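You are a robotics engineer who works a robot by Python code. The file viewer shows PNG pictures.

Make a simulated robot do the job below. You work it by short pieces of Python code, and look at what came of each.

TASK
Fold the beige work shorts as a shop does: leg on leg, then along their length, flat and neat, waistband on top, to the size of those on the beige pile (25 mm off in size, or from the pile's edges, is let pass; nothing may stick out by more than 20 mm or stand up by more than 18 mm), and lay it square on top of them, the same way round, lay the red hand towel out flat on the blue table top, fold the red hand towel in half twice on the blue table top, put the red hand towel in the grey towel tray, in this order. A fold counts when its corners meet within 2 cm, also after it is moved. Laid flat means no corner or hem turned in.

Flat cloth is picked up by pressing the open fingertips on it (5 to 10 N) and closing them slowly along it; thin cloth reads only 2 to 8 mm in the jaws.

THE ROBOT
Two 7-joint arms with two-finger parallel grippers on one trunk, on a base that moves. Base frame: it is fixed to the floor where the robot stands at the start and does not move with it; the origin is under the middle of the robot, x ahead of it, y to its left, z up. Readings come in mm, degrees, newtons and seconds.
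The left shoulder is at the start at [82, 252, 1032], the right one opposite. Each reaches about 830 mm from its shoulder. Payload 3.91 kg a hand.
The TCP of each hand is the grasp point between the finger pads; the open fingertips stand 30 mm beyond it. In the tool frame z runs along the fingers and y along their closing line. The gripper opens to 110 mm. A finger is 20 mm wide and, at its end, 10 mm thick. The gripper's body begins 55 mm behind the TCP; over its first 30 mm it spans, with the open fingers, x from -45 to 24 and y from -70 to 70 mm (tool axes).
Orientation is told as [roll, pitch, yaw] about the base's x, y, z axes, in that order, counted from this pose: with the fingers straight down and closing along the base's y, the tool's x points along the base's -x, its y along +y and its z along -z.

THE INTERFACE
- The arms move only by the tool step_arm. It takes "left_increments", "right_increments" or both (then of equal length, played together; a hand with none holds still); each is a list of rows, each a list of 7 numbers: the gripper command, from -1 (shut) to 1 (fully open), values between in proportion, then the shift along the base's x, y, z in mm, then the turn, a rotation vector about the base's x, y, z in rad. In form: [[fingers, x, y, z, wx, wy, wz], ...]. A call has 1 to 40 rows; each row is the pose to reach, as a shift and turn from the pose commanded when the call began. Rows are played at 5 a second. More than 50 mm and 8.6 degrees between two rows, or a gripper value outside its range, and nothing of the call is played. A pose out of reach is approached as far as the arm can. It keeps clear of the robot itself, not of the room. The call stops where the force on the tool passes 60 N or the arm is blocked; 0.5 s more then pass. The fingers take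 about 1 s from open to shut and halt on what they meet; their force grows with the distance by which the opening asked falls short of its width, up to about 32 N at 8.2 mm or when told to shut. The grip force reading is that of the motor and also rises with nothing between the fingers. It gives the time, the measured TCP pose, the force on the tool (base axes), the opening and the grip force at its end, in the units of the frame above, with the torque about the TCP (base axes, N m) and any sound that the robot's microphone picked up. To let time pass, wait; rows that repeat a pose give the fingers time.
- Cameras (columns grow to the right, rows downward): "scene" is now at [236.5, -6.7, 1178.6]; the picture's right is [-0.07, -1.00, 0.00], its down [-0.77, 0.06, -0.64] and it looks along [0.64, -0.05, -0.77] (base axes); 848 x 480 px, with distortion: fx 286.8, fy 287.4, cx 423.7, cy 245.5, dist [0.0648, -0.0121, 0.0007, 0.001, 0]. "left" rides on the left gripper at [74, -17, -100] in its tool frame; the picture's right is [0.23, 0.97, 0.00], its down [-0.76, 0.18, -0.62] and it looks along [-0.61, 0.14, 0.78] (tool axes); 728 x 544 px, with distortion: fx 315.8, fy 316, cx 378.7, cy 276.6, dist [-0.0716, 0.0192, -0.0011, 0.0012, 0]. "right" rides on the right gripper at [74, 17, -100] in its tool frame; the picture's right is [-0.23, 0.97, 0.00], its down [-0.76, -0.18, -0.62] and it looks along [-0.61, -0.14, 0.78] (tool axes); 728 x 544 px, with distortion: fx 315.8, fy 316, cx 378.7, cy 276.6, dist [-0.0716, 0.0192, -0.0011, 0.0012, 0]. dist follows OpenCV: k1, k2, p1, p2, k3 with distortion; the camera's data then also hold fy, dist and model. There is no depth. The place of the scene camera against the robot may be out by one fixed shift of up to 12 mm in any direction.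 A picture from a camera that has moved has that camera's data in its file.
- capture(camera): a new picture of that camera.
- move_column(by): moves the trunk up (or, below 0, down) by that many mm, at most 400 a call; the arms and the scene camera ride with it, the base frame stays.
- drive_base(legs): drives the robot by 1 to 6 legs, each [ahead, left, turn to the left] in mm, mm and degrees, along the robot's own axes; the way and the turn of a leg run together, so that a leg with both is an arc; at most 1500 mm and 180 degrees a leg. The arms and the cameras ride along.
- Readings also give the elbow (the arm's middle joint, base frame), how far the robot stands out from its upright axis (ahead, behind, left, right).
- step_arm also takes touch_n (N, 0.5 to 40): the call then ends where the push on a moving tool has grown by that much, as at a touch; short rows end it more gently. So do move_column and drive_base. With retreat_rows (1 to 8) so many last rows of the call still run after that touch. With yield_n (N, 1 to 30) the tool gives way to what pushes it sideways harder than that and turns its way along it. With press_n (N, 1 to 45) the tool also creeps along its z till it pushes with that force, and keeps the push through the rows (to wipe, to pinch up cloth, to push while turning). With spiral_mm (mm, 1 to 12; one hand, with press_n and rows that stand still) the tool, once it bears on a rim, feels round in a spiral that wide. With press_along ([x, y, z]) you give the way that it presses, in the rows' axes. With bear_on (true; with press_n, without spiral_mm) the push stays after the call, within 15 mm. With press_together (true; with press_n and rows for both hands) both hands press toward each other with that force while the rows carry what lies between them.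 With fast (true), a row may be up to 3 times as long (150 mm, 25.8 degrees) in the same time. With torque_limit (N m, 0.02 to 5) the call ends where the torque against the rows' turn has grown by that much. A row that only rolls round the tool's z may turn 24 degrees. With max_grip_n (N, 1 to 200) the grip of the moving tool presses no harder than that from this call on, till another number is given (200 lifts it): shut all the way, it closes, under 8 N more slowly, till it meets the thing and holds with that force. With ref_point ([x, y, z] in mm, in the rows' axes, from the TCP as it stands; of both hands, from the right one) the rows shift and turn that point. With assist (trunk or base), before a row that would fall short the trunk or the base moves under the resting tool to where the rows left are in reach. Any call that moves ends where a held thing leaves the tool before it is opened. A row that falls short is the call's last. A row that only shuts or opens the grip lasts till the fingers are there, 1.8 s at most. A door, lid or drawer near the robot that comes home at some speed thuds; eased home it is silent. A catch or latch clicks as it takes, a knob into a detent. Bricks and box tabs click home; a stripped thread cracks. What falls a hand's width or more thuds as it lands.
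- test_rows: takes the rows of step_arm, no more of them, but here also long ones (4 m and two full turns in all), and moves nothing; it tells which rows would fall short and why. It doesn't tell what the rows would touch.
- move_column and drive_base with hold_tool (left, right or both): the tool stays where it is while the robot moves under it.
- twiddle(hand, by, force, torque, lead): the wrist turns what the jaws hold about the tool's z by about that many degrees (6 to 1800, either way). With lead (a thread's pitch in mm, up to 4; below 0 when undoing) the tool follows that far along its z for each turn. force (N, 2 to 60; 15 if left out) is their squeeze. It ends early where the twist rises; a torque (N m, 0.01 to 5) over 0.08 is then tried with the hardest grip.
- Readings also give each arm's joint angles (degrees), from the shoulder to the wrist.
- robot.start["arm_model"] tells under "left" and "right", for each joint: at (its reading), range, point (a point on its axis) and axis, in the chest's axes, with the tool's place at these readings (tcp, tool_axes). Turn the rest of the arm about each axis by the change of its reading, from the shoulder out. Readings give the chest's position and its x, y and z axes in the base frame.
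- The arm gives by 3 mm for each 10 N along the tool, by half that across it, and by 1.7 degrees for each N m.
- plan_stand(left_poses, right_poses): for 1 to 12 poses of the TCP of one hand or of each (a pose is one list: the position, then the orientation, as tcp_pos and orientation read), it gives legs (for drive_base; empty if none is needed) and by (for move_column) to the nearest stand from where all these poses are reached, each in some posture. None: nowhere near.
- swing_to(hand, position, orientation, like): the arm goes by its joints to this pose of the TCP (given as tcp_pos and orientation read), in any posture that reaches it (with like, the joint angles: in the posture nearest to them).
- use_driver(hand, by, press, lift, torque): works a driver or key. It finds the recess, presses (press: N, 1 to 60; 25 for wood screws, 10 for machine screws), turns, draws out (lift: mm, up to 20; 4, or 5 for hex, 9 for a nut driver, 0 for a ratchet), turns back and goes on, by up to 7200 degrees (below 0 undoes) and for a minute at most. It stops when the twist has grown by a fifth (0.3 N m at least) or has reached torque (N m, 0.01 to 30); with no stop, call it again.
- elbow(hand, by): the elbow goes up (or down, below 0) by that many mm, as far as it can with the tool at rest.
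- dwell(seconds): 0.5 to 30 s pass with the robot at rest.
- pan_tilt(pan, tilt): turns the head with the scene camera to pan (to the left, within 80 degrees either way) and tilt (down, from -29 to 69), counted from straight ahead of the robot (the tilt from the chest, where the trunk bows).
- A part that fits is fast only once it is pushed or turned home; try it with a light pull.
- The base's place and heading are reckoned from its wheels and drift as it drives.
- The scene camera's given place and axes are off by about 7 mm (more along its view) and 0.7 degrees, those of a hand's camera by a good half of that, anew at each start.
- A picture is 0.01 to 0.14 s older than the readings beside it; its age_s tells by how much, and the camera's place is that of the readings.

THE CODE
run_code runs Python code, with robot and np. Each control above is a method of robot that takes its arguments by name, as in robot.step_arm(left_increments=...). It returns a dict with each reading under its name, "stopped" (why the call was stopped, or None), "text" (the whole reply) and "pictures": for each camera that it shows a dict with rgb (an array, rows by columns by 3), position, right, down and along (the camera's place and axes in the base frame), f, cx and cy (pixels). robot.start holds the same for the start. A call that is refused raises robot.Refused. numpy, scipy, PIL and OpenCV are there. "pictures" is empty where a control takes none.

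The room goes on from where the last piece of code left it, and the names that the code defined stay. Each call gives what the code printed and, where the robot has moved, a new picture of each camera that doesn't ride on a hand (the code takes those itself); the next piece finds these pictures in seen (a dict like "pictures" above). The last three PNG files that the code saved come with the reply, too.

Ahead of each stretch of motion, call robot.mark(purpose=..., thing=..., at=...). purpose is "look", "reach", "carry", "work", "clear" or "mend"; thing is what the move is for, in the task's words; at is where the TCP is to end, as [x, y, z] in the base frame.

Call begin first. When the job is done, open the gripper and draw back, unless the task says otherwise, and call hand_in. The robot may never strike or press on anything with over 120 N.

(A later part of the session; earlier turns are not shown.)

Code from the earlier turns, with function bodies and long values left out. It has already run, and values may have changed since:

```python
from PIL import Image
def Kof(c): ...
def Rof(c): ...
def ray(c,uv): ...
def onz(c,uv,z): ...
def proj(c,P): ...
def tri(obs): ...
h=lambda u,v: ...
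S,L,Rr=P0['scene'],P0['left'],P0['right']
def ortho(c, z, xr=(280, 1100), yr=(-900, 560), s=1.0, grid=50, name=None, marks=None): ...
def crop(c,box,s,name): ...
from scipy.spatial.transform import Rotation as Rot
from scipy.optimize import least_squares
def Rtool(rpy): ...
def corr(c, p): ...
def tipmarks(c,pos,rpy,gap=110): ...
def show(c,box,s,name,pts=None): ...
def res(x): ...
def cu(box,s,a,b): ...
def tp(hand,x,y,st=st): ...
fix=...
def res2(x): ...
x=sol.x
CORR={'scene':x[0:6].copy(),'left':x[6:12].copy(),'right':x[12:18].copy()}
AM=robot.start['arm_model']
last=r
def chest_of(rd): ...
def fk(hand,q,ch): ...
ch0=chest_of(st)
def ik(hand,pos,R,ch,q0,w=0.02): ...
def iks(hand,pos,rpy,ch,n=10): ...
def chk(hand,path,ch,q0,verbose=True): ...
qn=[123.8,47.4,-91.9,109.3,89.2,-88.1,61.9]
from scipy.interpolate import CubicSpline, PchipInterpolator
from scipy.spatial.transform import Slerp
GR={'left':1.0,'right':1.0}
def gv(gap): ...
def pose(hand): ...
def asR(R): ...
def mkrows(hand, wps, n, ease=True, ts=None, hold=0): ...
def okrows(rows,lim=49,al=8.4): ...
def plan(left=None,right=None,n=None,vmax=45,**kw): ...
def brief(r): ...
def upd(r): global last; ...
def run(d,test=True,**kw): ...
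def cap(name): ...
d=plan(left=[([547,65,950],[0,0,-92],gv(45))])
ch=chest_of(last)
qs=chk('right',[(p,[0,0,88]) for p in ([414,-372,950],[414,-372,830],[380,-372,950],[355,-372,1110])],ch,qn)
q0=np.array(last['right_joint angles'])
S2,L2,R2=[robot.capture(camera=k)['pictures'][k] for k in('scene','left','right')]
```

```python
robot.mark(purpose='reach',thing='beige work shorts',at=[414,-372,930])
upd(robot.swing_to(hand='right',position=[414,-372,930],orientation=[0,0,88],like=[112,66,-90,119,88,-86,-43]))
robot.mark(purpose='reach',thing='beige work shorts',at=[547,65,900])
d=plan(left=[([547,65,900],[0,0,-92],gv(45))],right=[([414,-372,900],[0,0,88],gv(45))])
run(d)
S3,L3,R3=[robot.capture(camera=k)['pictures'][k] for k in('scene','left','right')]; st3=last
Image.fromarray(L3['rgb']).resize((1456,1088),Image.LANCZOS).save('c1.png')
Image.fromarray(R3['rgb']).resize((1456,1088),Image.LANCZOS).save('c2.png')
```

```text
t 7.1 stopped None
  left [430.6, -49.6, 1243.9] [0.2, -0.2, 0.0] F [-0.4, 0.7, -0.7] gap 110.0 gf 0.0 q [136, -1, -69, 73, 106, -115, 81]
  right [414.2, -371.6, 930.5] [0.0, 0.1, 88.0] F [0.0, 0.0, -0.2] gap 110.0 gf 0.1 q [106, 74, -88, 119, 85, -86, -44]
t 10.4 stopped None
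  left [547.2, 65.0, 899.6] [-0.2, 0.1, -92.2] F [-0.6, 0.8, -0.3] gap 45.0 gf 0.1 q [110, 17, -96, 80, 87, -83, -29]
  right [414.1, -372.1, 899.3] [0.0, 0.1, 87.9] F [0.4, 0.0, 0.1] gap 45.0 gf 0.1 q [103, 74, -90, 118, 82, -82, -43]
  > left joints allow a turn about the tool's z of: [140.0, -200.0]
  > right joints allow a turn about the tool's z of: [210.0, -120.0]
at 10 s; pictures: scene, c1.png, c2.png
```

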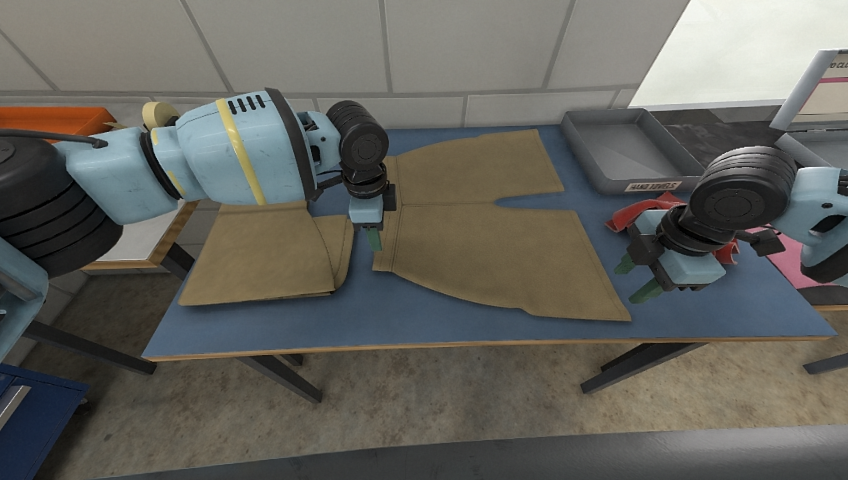

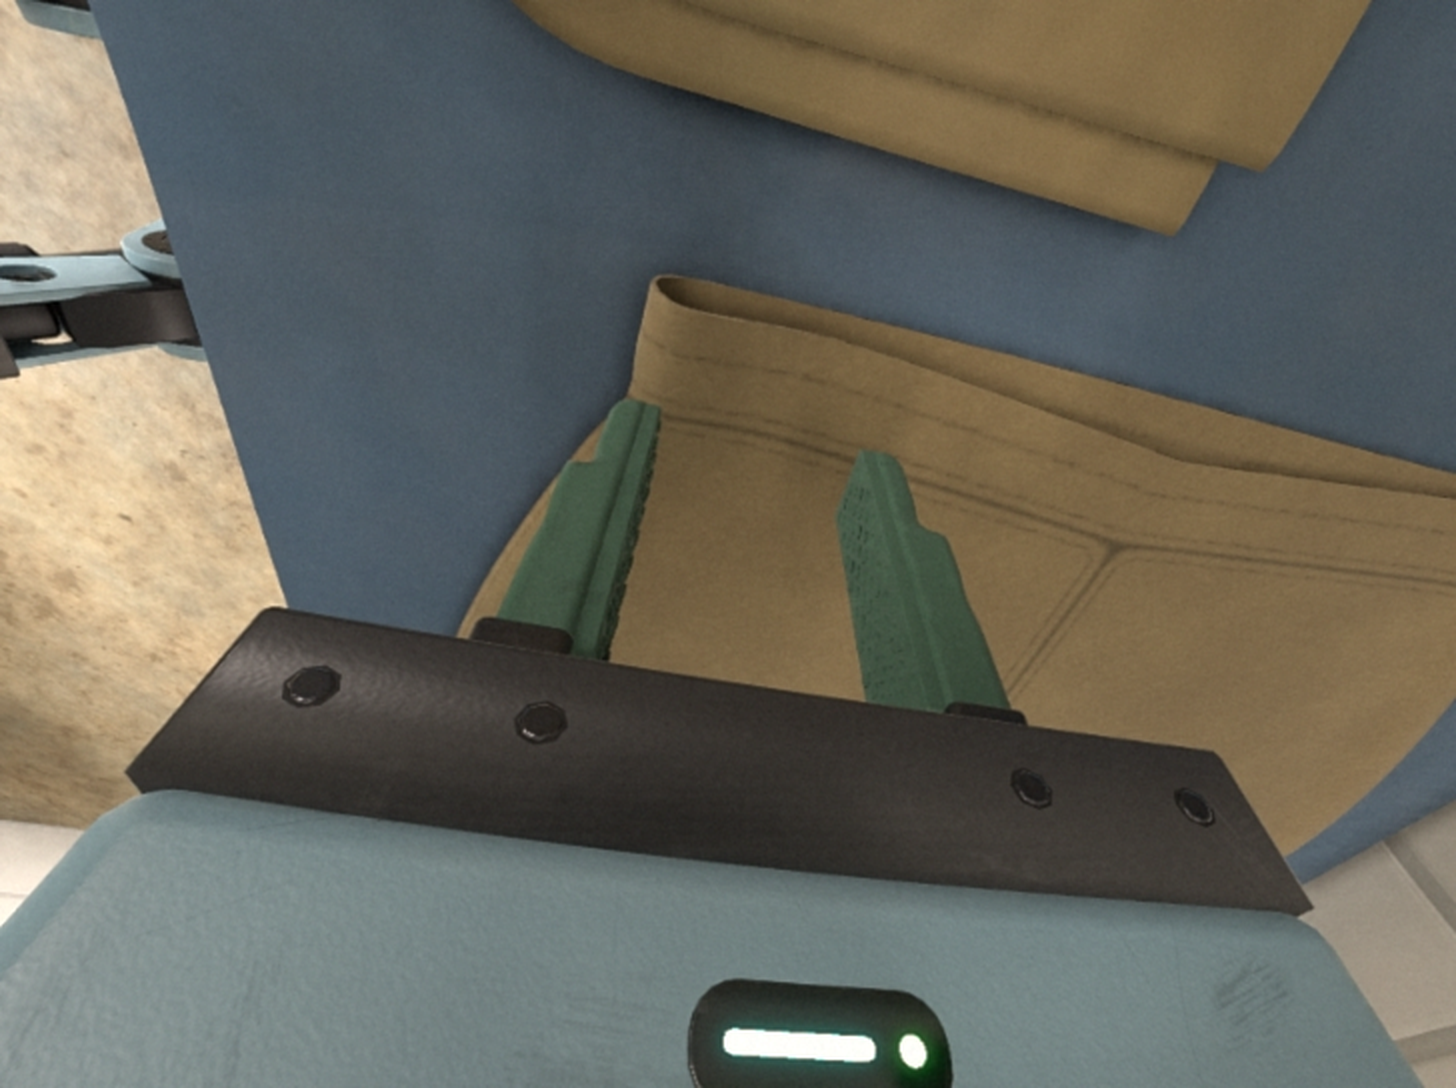

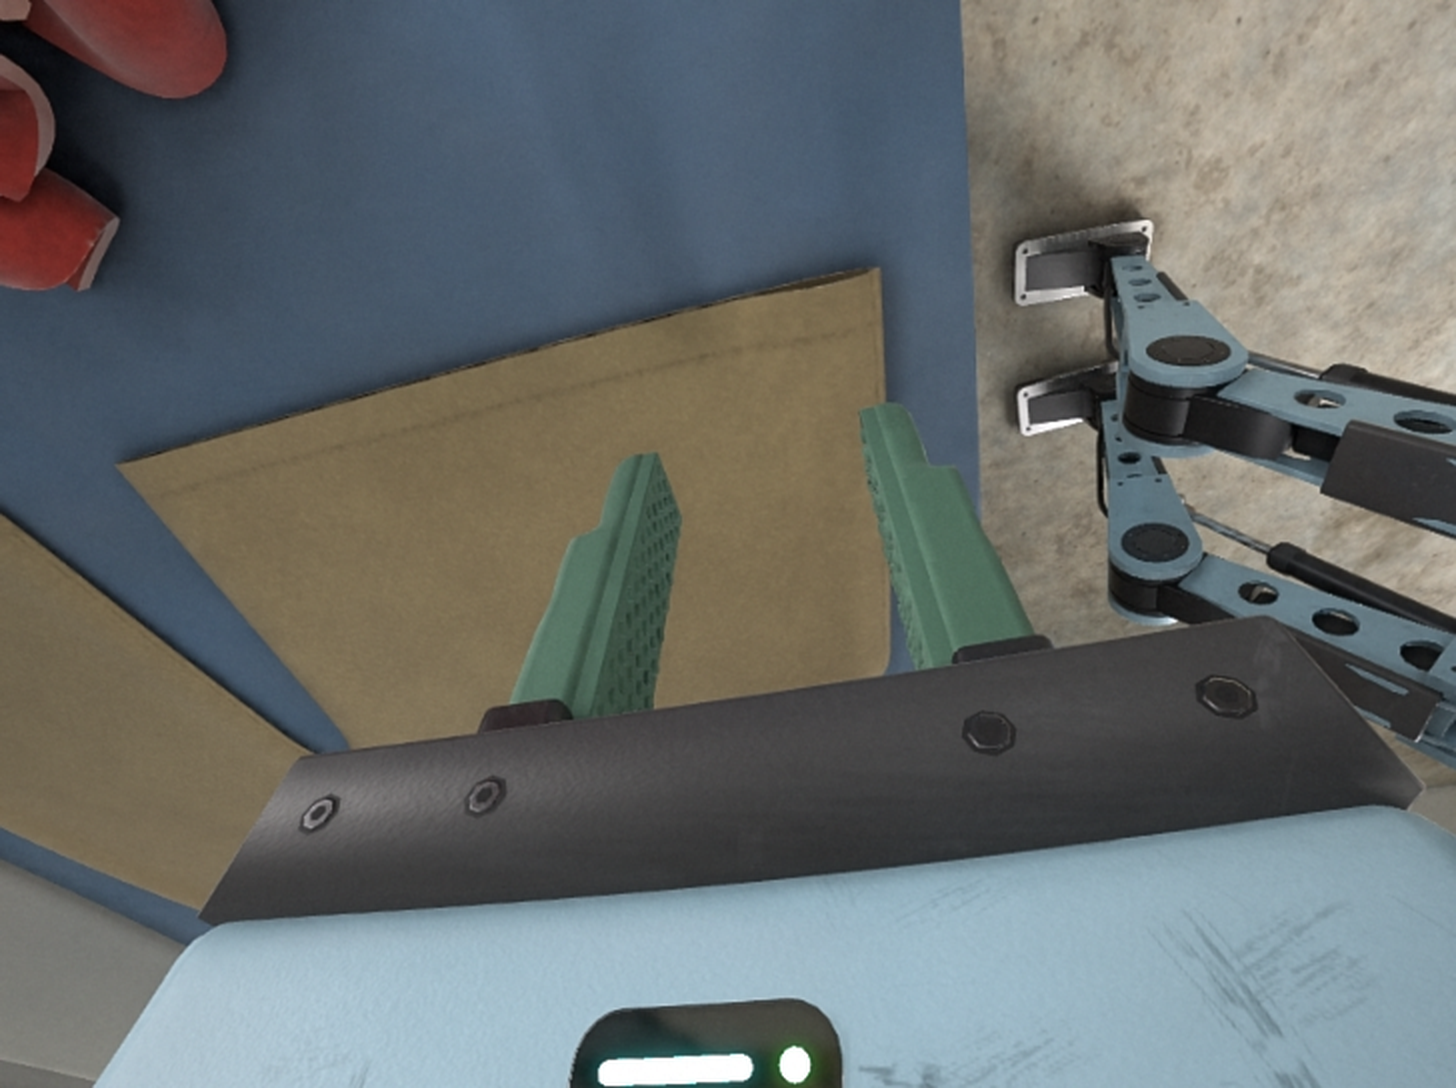

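```python
views={'S':('scene',S),'L':('left',L),'R':('right',Rr),'S2':('scene',S2),'L2':('left',L2),'R2':('right',R2),'S3':('scene',S3),'L3':('left',L3),'R3':('right',R3)}
pts={'hem_no':{'S':(1416,641),'R':(804,354),'S2':(1263,641),'R3':(880,267)},
'hem_ni':{'S':(1221,374),'R':(849,644),'L':(238,436),'S2':(1149,421),'L2':(326,368),'R3':(117,465)},
'hem_fi':{'S':(1187,330),'L':(260,511),'S2':(1129,381),'L2':(338,436)},
'waist_n':{'S':(714,516),'L':(914,401),'S2':(745,541),'L2':(885,334),'L3':(653,279)},
'waist_f':{'S':(747,258),'S2':(765,312),'L2':(765,640)},
'mid':{'S':(793,364),'L':(758,580),'S2':(804,411),'L2':(758,497),'L3':(1113,549)},
'notch':{'S':(1105,609),'L':(495,122),'R':(1095,343),'S2':(1043,617),'L2':(555,108)},
'T_nl':{'S':(47,751),'S2':(283,712),'L2':(1352,284)},'T_nr':{'R':(338,407),'S2':(1676,670)},'T_fl':{'S':(473,209),'S2':(529,261)},
'P_nl':{'S':(168,600),'L':(1382,441),'S2':(356,606),'L2':(1271,371)},'P_nr':{'S':(610,565),'L':(1044,363),'S2':(669,580),'L2':(986,303)},
'P_h1':{'S':(674,395),'L':(905,567),'S2':(711,439),'L2':(881,484),'L3':(1173,236)},'P_h2':{'S':(654,384),'L':(921,585),'S2':(694,430),'L2':(896,499),'L3':(1263,171)},
'P_wr':{'S':(556,343),'S2':(611,393)},'P_wl':{'S':(341,352),'S2':(442,404),'L2':(1118,590),'L':(1176,680)}}
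names=list(pts); vn=list(views)
def camsx(x):
    cs={}
    for j,v in enumerate(vn):
        k,c=views[v]; i=['scene','left','right'].index(k); cc=corr(c,x[6*i:6*i+6])
        cc['position']=cc['position']+x[18+3*j:21+3*j]; cs[v]=cc
    return cs
NB=18+3*len(vn)
def res3(x):
    cs=camsx(x)
    r=list(x[0:3]/np.array([5,5,7]))+list(x[3:6]/0.5)+list(x[6:9]/3.)+list(x[9:12]/0.35)+list(x[12:15]/3.)+list(x[15:18]/0.35)
    for j,v in enumerate(vn): r+=list(x[18+3*j:21+3*j]/(0.7 if v[0]=='S' else 2.))
    zt=x[NB]
    for i,n in enumerate(names):
        P=x[NB+1+3*i:NB+4+3*i]
        if n[0]=='T': r.append((P[2]-zt)/0.5)
        elif n.startswith('waist'): r.append((P[2]-zt-7)/4)
        elif n[0]!='P': r.append((P[2]-zt-3)/1.5)
        for v,uv in pts[n].items(): r+=list((proj(cs[v],P)[0]-h(*uv))/(0.7 if v[-1]!='3' else 1.2))
    for k,P,uv,sg in fix:
        j=vn.index({'S':'L','L':'L','R':'R'}[k]); r+=list((proj(cs[k],P+x[18+3*j:21+3*j])[0]-uv)/sg)
    return np.array(r)
x0=list(x[:18])+[0]*(3*len(vn))+[800]
for n in names:
    v=list(pts[n])[0]; x0+=list(onz(views[v][1],h(*pts[n][v]),805))
sol=least_squares(res3,np.array(x0,float)); xx=sol.x; cov=np.sqrt(np.diag(np.linalg.inv(sol.jac.T@sol.jac)))
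np.set_printoptions(precision=2); print(xx[:18].reshape(3,6),sol.cost,len(sol.fun)); print(xx[18:NB].reshape(-1,3)); print('table',xx[NB],cov[NB]); np.set_printoptions(precision=1)
PT={}
for i,n in enumerate(names): PT[n]=xx[NB+1+3*i:NB+4+3*i]; print(n,PT[n],cov[NB+1+3*i:NB+4+3*i])
CORR={'scene':xx[0:6].copy(),'left':xx[6:12].copy(),'right':xx[12:18].copy()}; ZT=xx[NB]
ortho(corr(S2,CORR['scene']),ZT+3,name='o_s.png',s=1.2)
ortho(corr(L3,CORR['left']),ZT+4,xr=(440,740),yr=(-100,180),s=3,grid=20,name='c1.png',marks=[(547-22,65),(547+22,65)]);
ortho(corr(R3,CORR['right']),ZT+3,xr=(320,720),yr=(-480,-200),s=2.5,grid=20,name='c2.png',marks=[(414-22,-372),(414+22,-372)]);
```

```text
[[-2.24  5.31 -2.76  0.75 -0.   -0.07]
 [ 0.22 -1.24  1.41  0.04  0.03  0.12]
 [-1.89 -3.19  3.01  0.14 -0.1  -0.03]] 29.045860038905573 201
[[-0.33 -0.09  0.36]
 [-2.09 -0.17  0.79]
 [ 1.92 -0.91  0.33]
 [ 0.22  0.14 -0.41]
 [-2.01  0.05 -0.32]
 [ 0.   -0.    0.  ]
 [-0.   -0.    0.  ]
 [ 2.26 -0.82  0.73]
 [ 0.79  1.41 -1.11]]
table 800.8749143148823 1.69416166767777
hem_no [ 376.4 -390.7  805.4] [1.3 1.4 1.7]
hem_ni [ 654.3 -399.8  803.4] [1.9 1.7 1.8]
hem_fi [ 724.8 -400.1  803.6] [2.6 2.3 2.2]
waist_n [514.6  83.1 806.1] [1.4 1.4 2. ]
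waist_f [898.9  68.6 810.2] [5.2 2.2 3.6]
mid [703.4  16.1 803.6] [2.  1.5 1.9]
notch [ 411.6 -201.7  803.5] [1.2 1.2 1.8]
T_nl [376.9 457.7 800.9] [2.  3.2 1.8]
T_nr [ 337.  -718.6  800.9] [1.9 3.  1.8]
T_fl [1059.5  436.6  800.9] [5.8 4.1 1.8]
P_nl [454.8 416.3 830.8] [2.1 3.6 3.1]
P_nr [465.2 150.4 820.8] [1.8 2.  3.3]
P_h1 [650.8 126.3 817.6] [2.2 1.6 2.6]
P_h2 [662.3 145.1 821.7] [2.5 1.7 2.9]
P_wr [740.2 254.4 813.5] [12.9  6.6 10.1]
P_wl [720.  437.4 824.7] [4.2 4.7 3.9]
at 10 s; pictures: o_s.png, c1.png, c2.png
```

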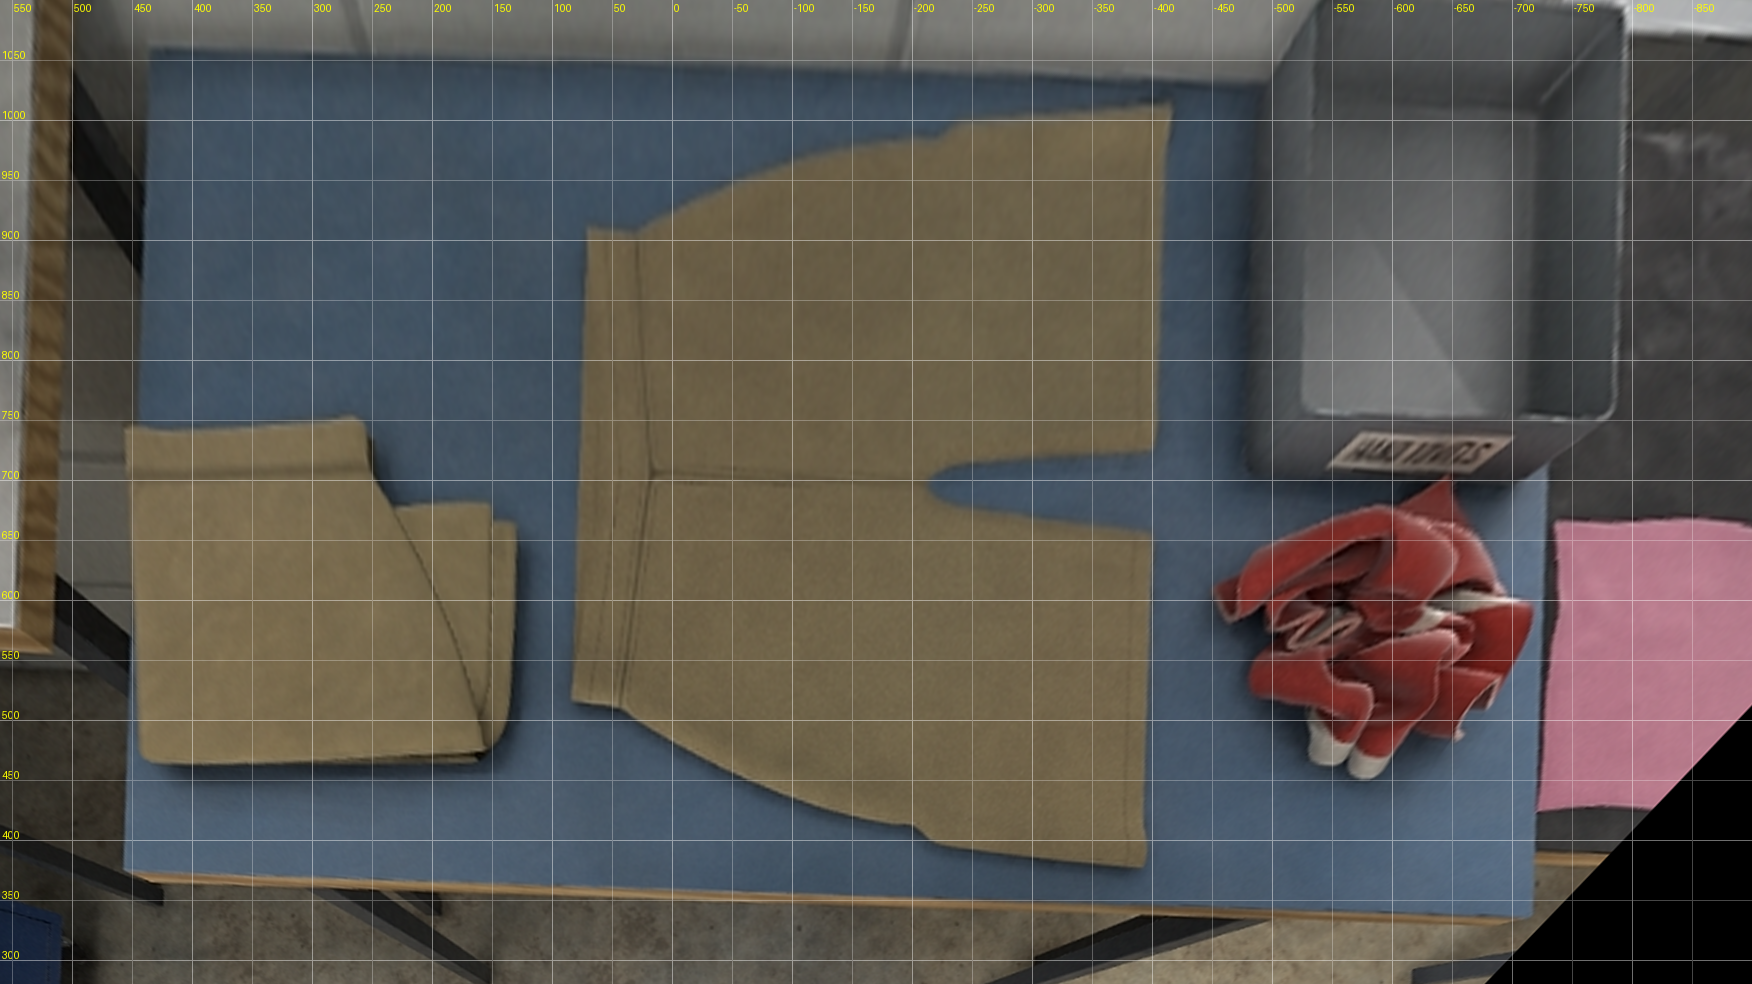

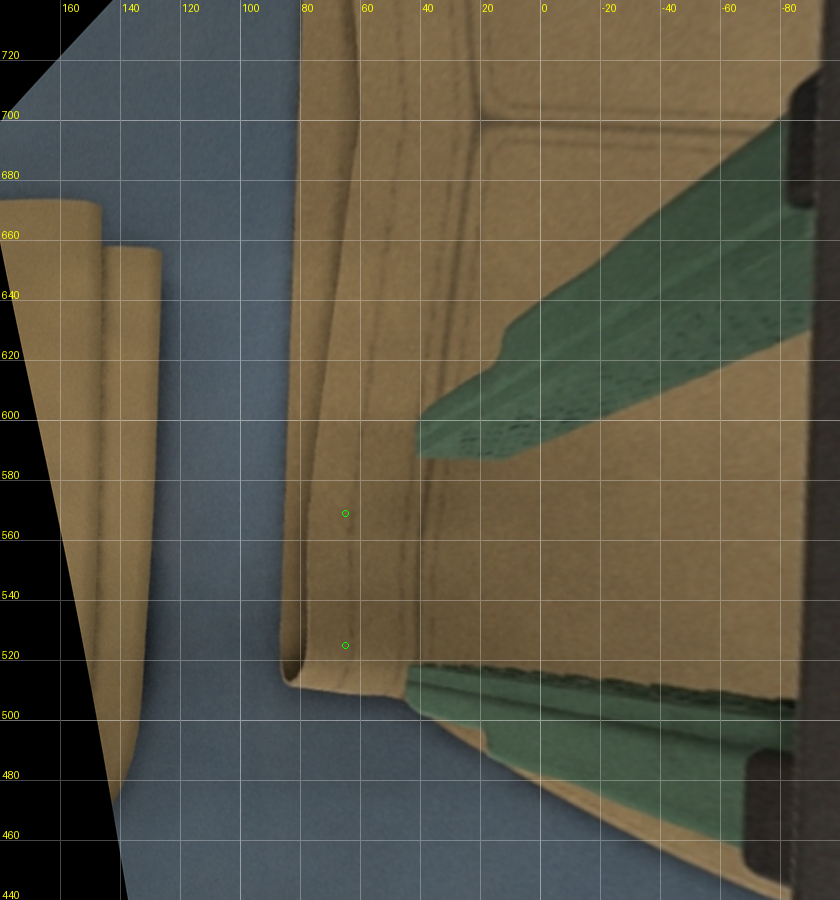

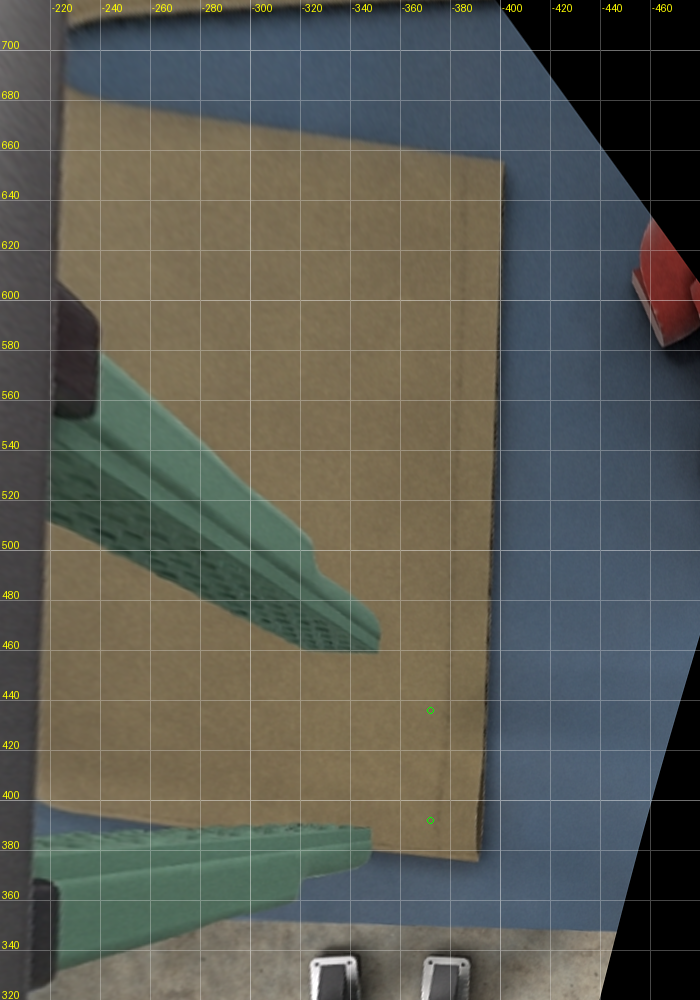

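```python
robot.mark(purpose='reach',thing='beige work shorts',at=[411,-372,833])
run(plan(left=[([544,62,842],[0,0,-92],None)],right=[([411,-372,840],[0,0,88],None)],n=4))
def still(g,n): return [[float(g),0,0,0,0,0,0]]*n
run({'left_increments':still(GR['left'],4),'right_increments':still(GR['right'],4)},test=False,press_n=7)
```

```text
t 11.6 stopped None
  left [544.4, 61.4, 842.2] [0.2, 0.2, -92.1] F [-0.3, 0.4, 0.2] gap 45.0 gf 0.1 q [104, 16, -97, 77, 82, -78, -29]
  right [410.9, -372.0, 839.8] [0.0, -0.2, 88.1] F [0.1, 0.1, 0.0] gap 45.0 gf 0.0 q [96, 72, -92, 115, 76, -74, -43]
  > left joints allow a turn about the tool's z of: [140.0, -200.0]
  > right joints allow a turn about the tool's z of: [210.0, -130.0]
t 12.6 stopped None
  left [544.0, 61.7, 832.1] [0.3, 0.2, -92.1] F [-0.1, 0.5, 2.6] gap 45.0 gf 0.1 q [103, 16, -98, 76, 81, -77, -30]
  right [410.4, -372.2, 835.7] [-0.1, -0.2, 88.0] F [-1.1, -0.8, 7.0] gap 45.0 gf 0.0 q [95, 72, -93, 114, 76, -74, -43]
  > left joints allow a turn about the tool's z of: [140.0, -200.0]
  > right joints allow a turn about the tool's z of: [210.0, -130.0]
at 13 s; pictures: scene
```

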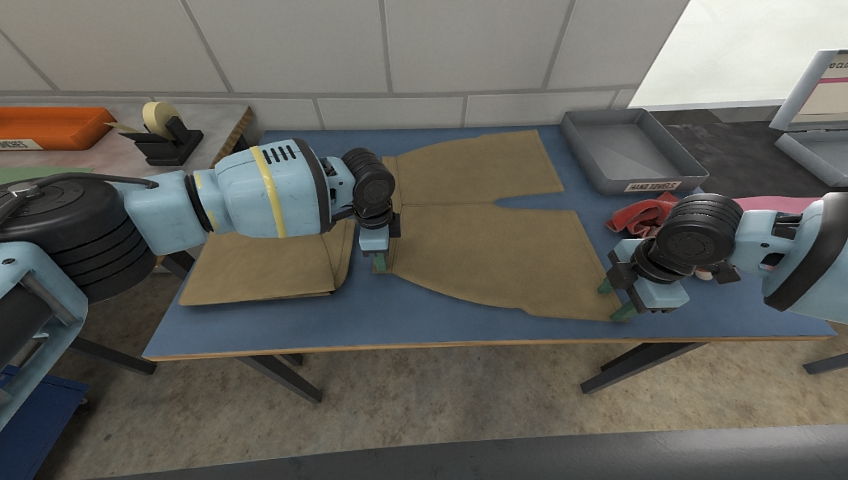

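```python
def closing(g0,n,pre=2,post=2): return still(g0,pre)+[[float(g),0,0,0,0,0,0] for g in np.linspace(g0,-1,n+1)[1:]]+still(-1,post)
run({'left_increments':closing(GR['left'],8,3),'right_increments':closing(GR['right'],8,3)},test=False,press_n=7)
def hands(s=2,box=None):
    out=[]
    for k,nm in(('left','c1.png'),('right','c2.png')):
        c=cap(k); out.append(c); im=Image.fromarray(c['rgb']).crop(box or (0,0,728,400)); im.resize((int(im.width*s),int(im.height*s)),Image.LANCZOS).save(nm)
    return out
hands();
```

```text
t 21.6 stopped None
  left [544.0, 61.0, 831.8] [0.7, -0.3, -91.9] F [1.0, -1.0, 6.9] gap 8.3 gf 32.4 q [103, 16, -97, 77, 81, -77, -29]
  right [410.0, -371.8, 835.9] [0.0, -0.4, 88.1] F [-1.1, 1.1, 7.0] gap 6.8 gf 3.5 q [95, 72, -92, 114, 76, -74, -44]
  > left joints allow a turn about the tool's z of: [140.0, -200.0]
  > right joints allow a turn about the tool's z of: [210.0, -130.0]
at 22 s; pictures: scene, c1.png, c2.png
```

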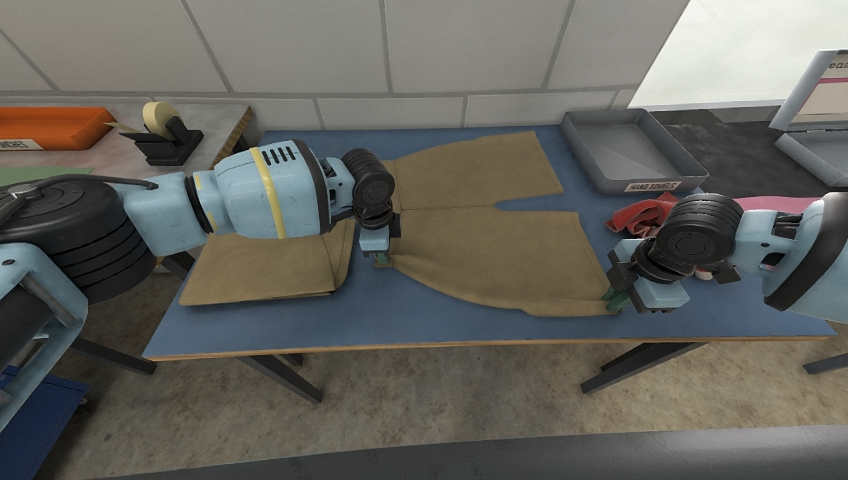

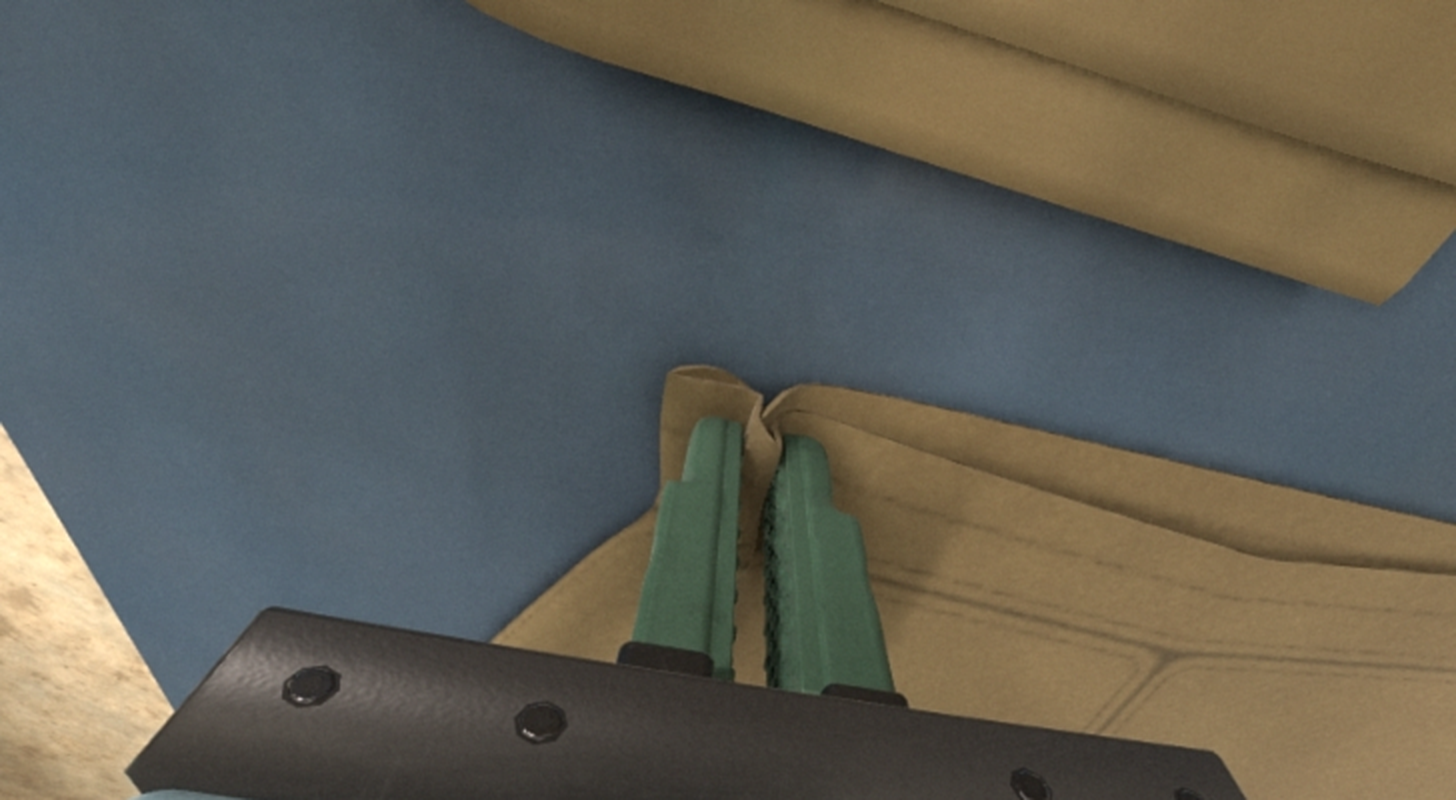

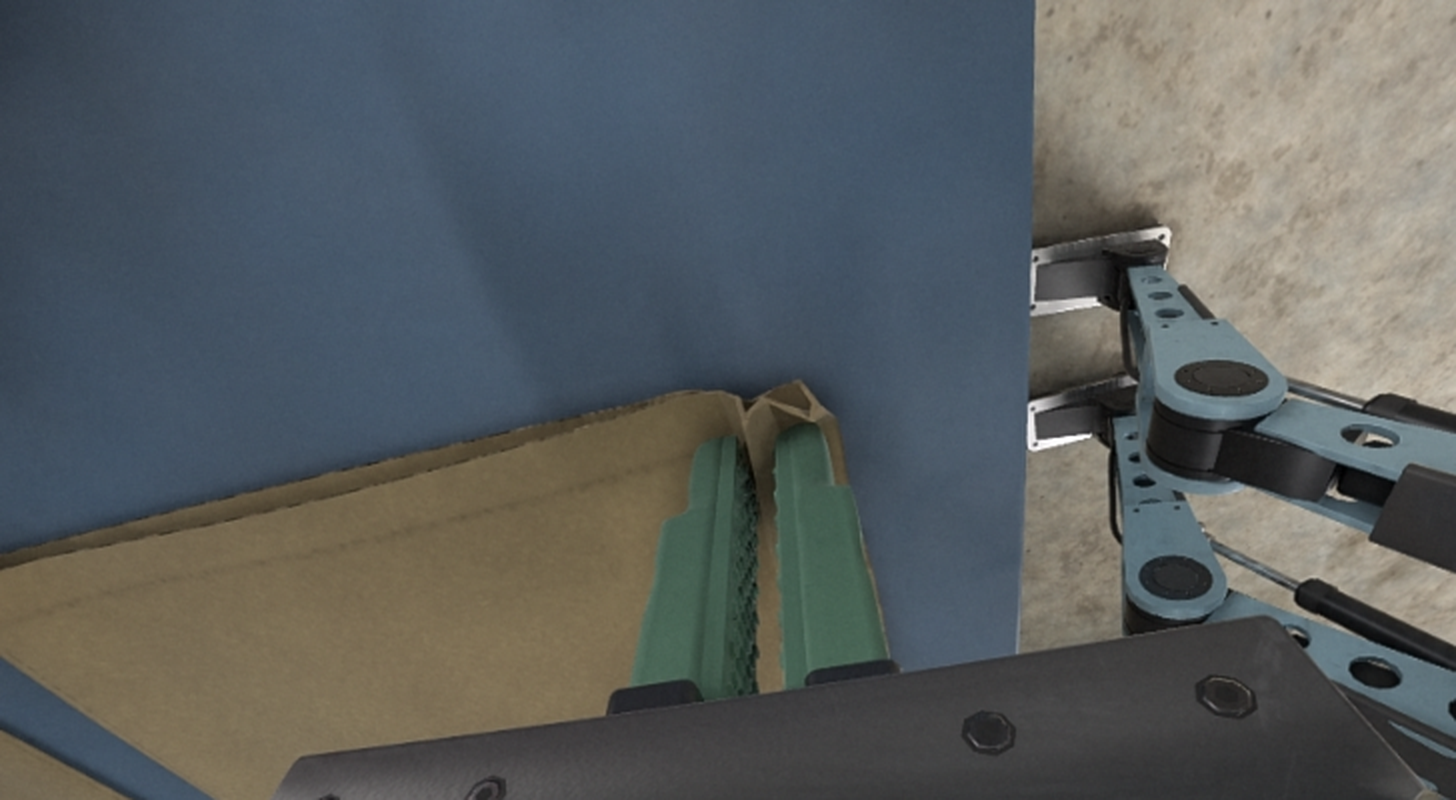

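```python
robot.mark(purpose='work',thing='beige work shorts',at=[385,-371,935])
run(plan(left=[([540,61,845],None,None),([505,60,878],None,None)],right=[([406,-371,862],None,None),([385,-370,935],None,None)],n=7,ts=[1,3]))
hands();
```

```text
t 23.4 stopped None
  left [505.0, 61.4, 873.8] [0.5, -0.1, -91.7] F [0.2, -0.3, -0.5] gap 7.9 gf 32.5 q [106, 20, -95, 90, 82, -82, -21]
  right [385.7, -370.0, 932.0] [0.1, -0.3, 88.3] F [0.6, 0.7, -0.7] gap 2.3 gf 32.0 q [102, 78, -84, 124, 85, -86, -42]
  > left joints allow a turn about the tool's z of: [150.0, -210.0]
  > right joints allow a turn about the tool's z of: [210.0, -130.0]
at 24 s; pictures: scene, c1.png, c2.png
```

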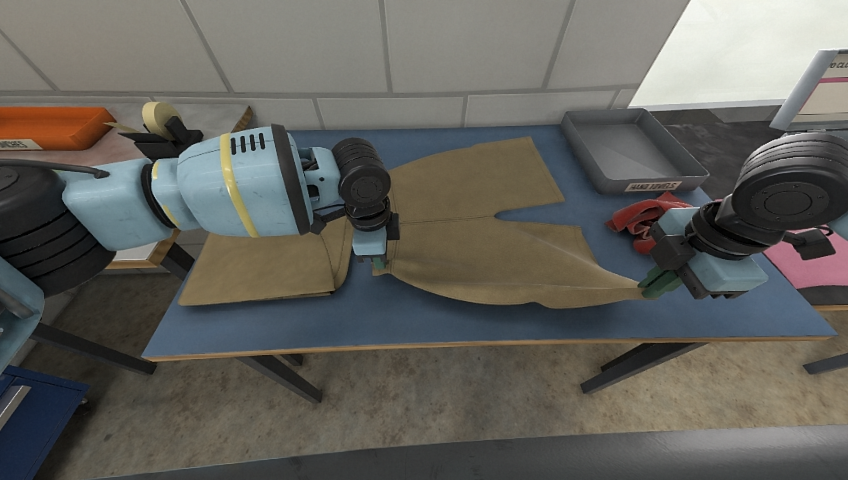

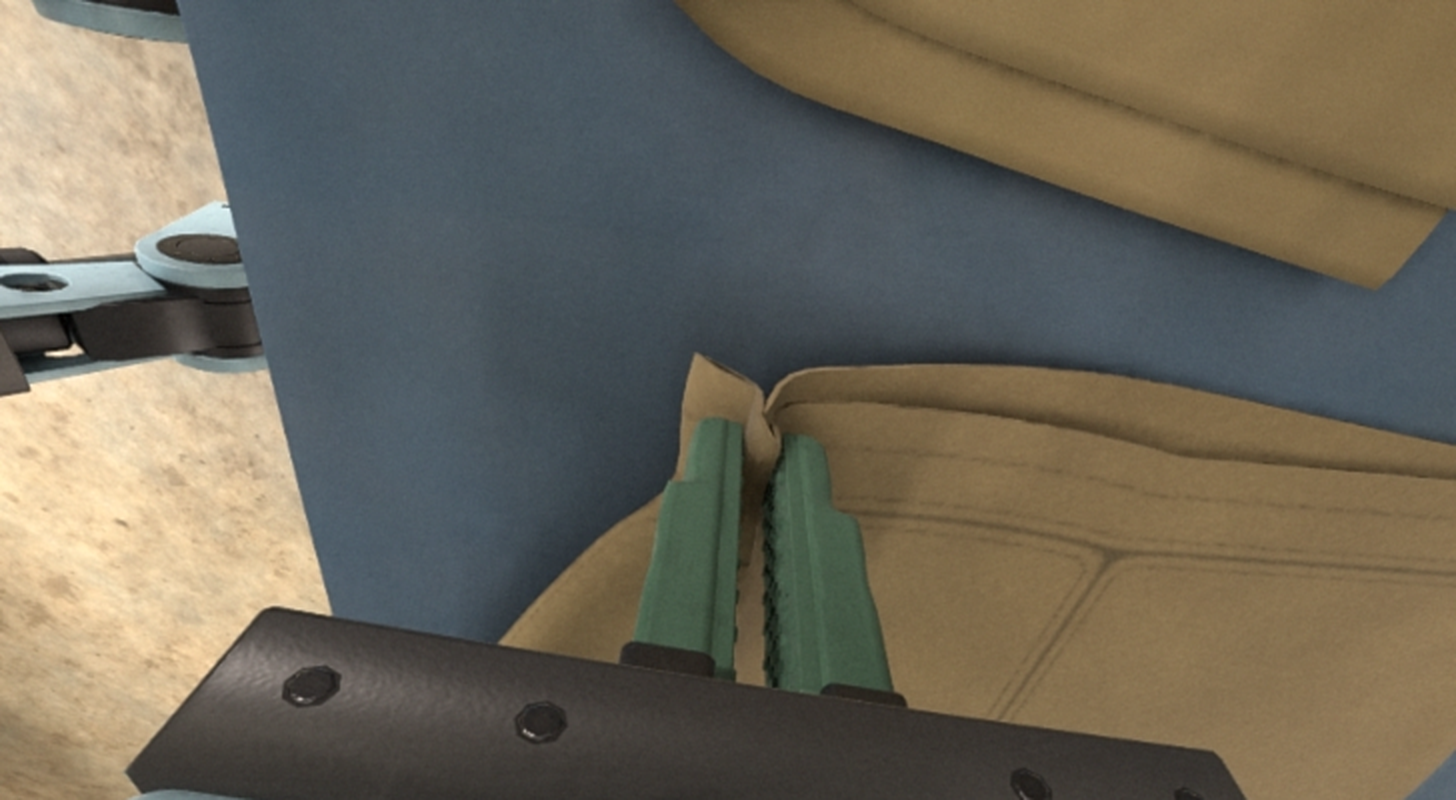

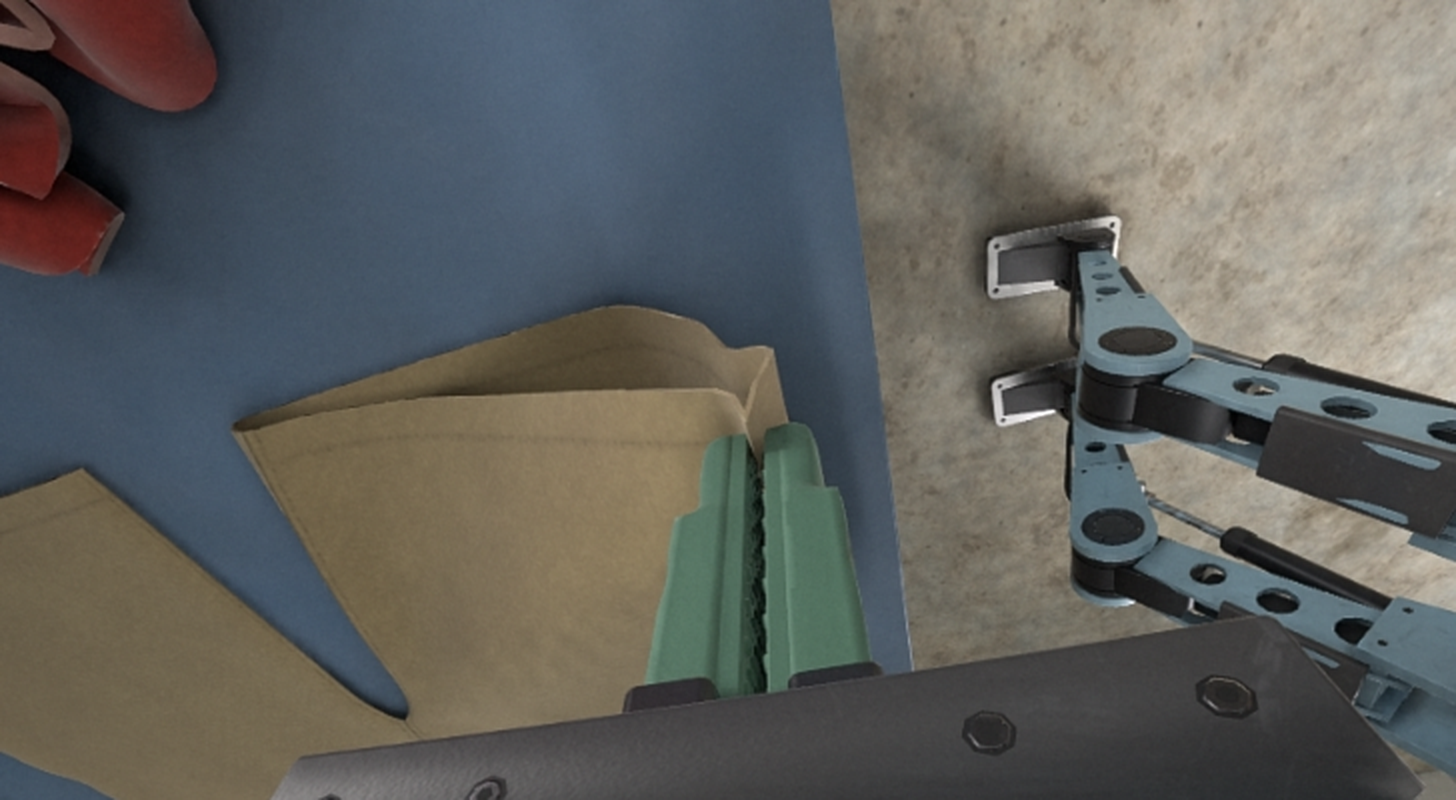

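```python
robot.mark(purpose='work',thing='beige work shorts',at=[350,-368,1075])
run(plan(left=[([455,60,925],None,None),([412,60,965],None,None)],right=[([365,-369,1015],None,None),([350,-368,1075],None,None)],n=9,ts=[1,2]))
hands(); c=cap('scene'); ortho(c,ZT+3,name='o_s.png',s=1.2);
```

```text
t 26.1 stopped None
  left [412.2, 60.0, 964.9] [0.2, -0.2, -91.6] F [0.1, -0.1, -0.8] gap 7.7 gf 32.2 q [113, 25, -90, 113, 89, -90, -4]
  right [349.9, -368.7, 1074.7] [0.0, -0.2, 87.9] F [0.4, 0.7, -1.0] gap 2.3 gf 31.6 q [115, 81, -70, 129, 104, -106, -38]
  > left joints allow a turn about the tool's z of: [160.0, -170.0]
  > right joints allow a turn about the tool's z of: [210.0, -130.0]
at 28 s; pictures: scene, c1.png, c2.png, o_s.png
```

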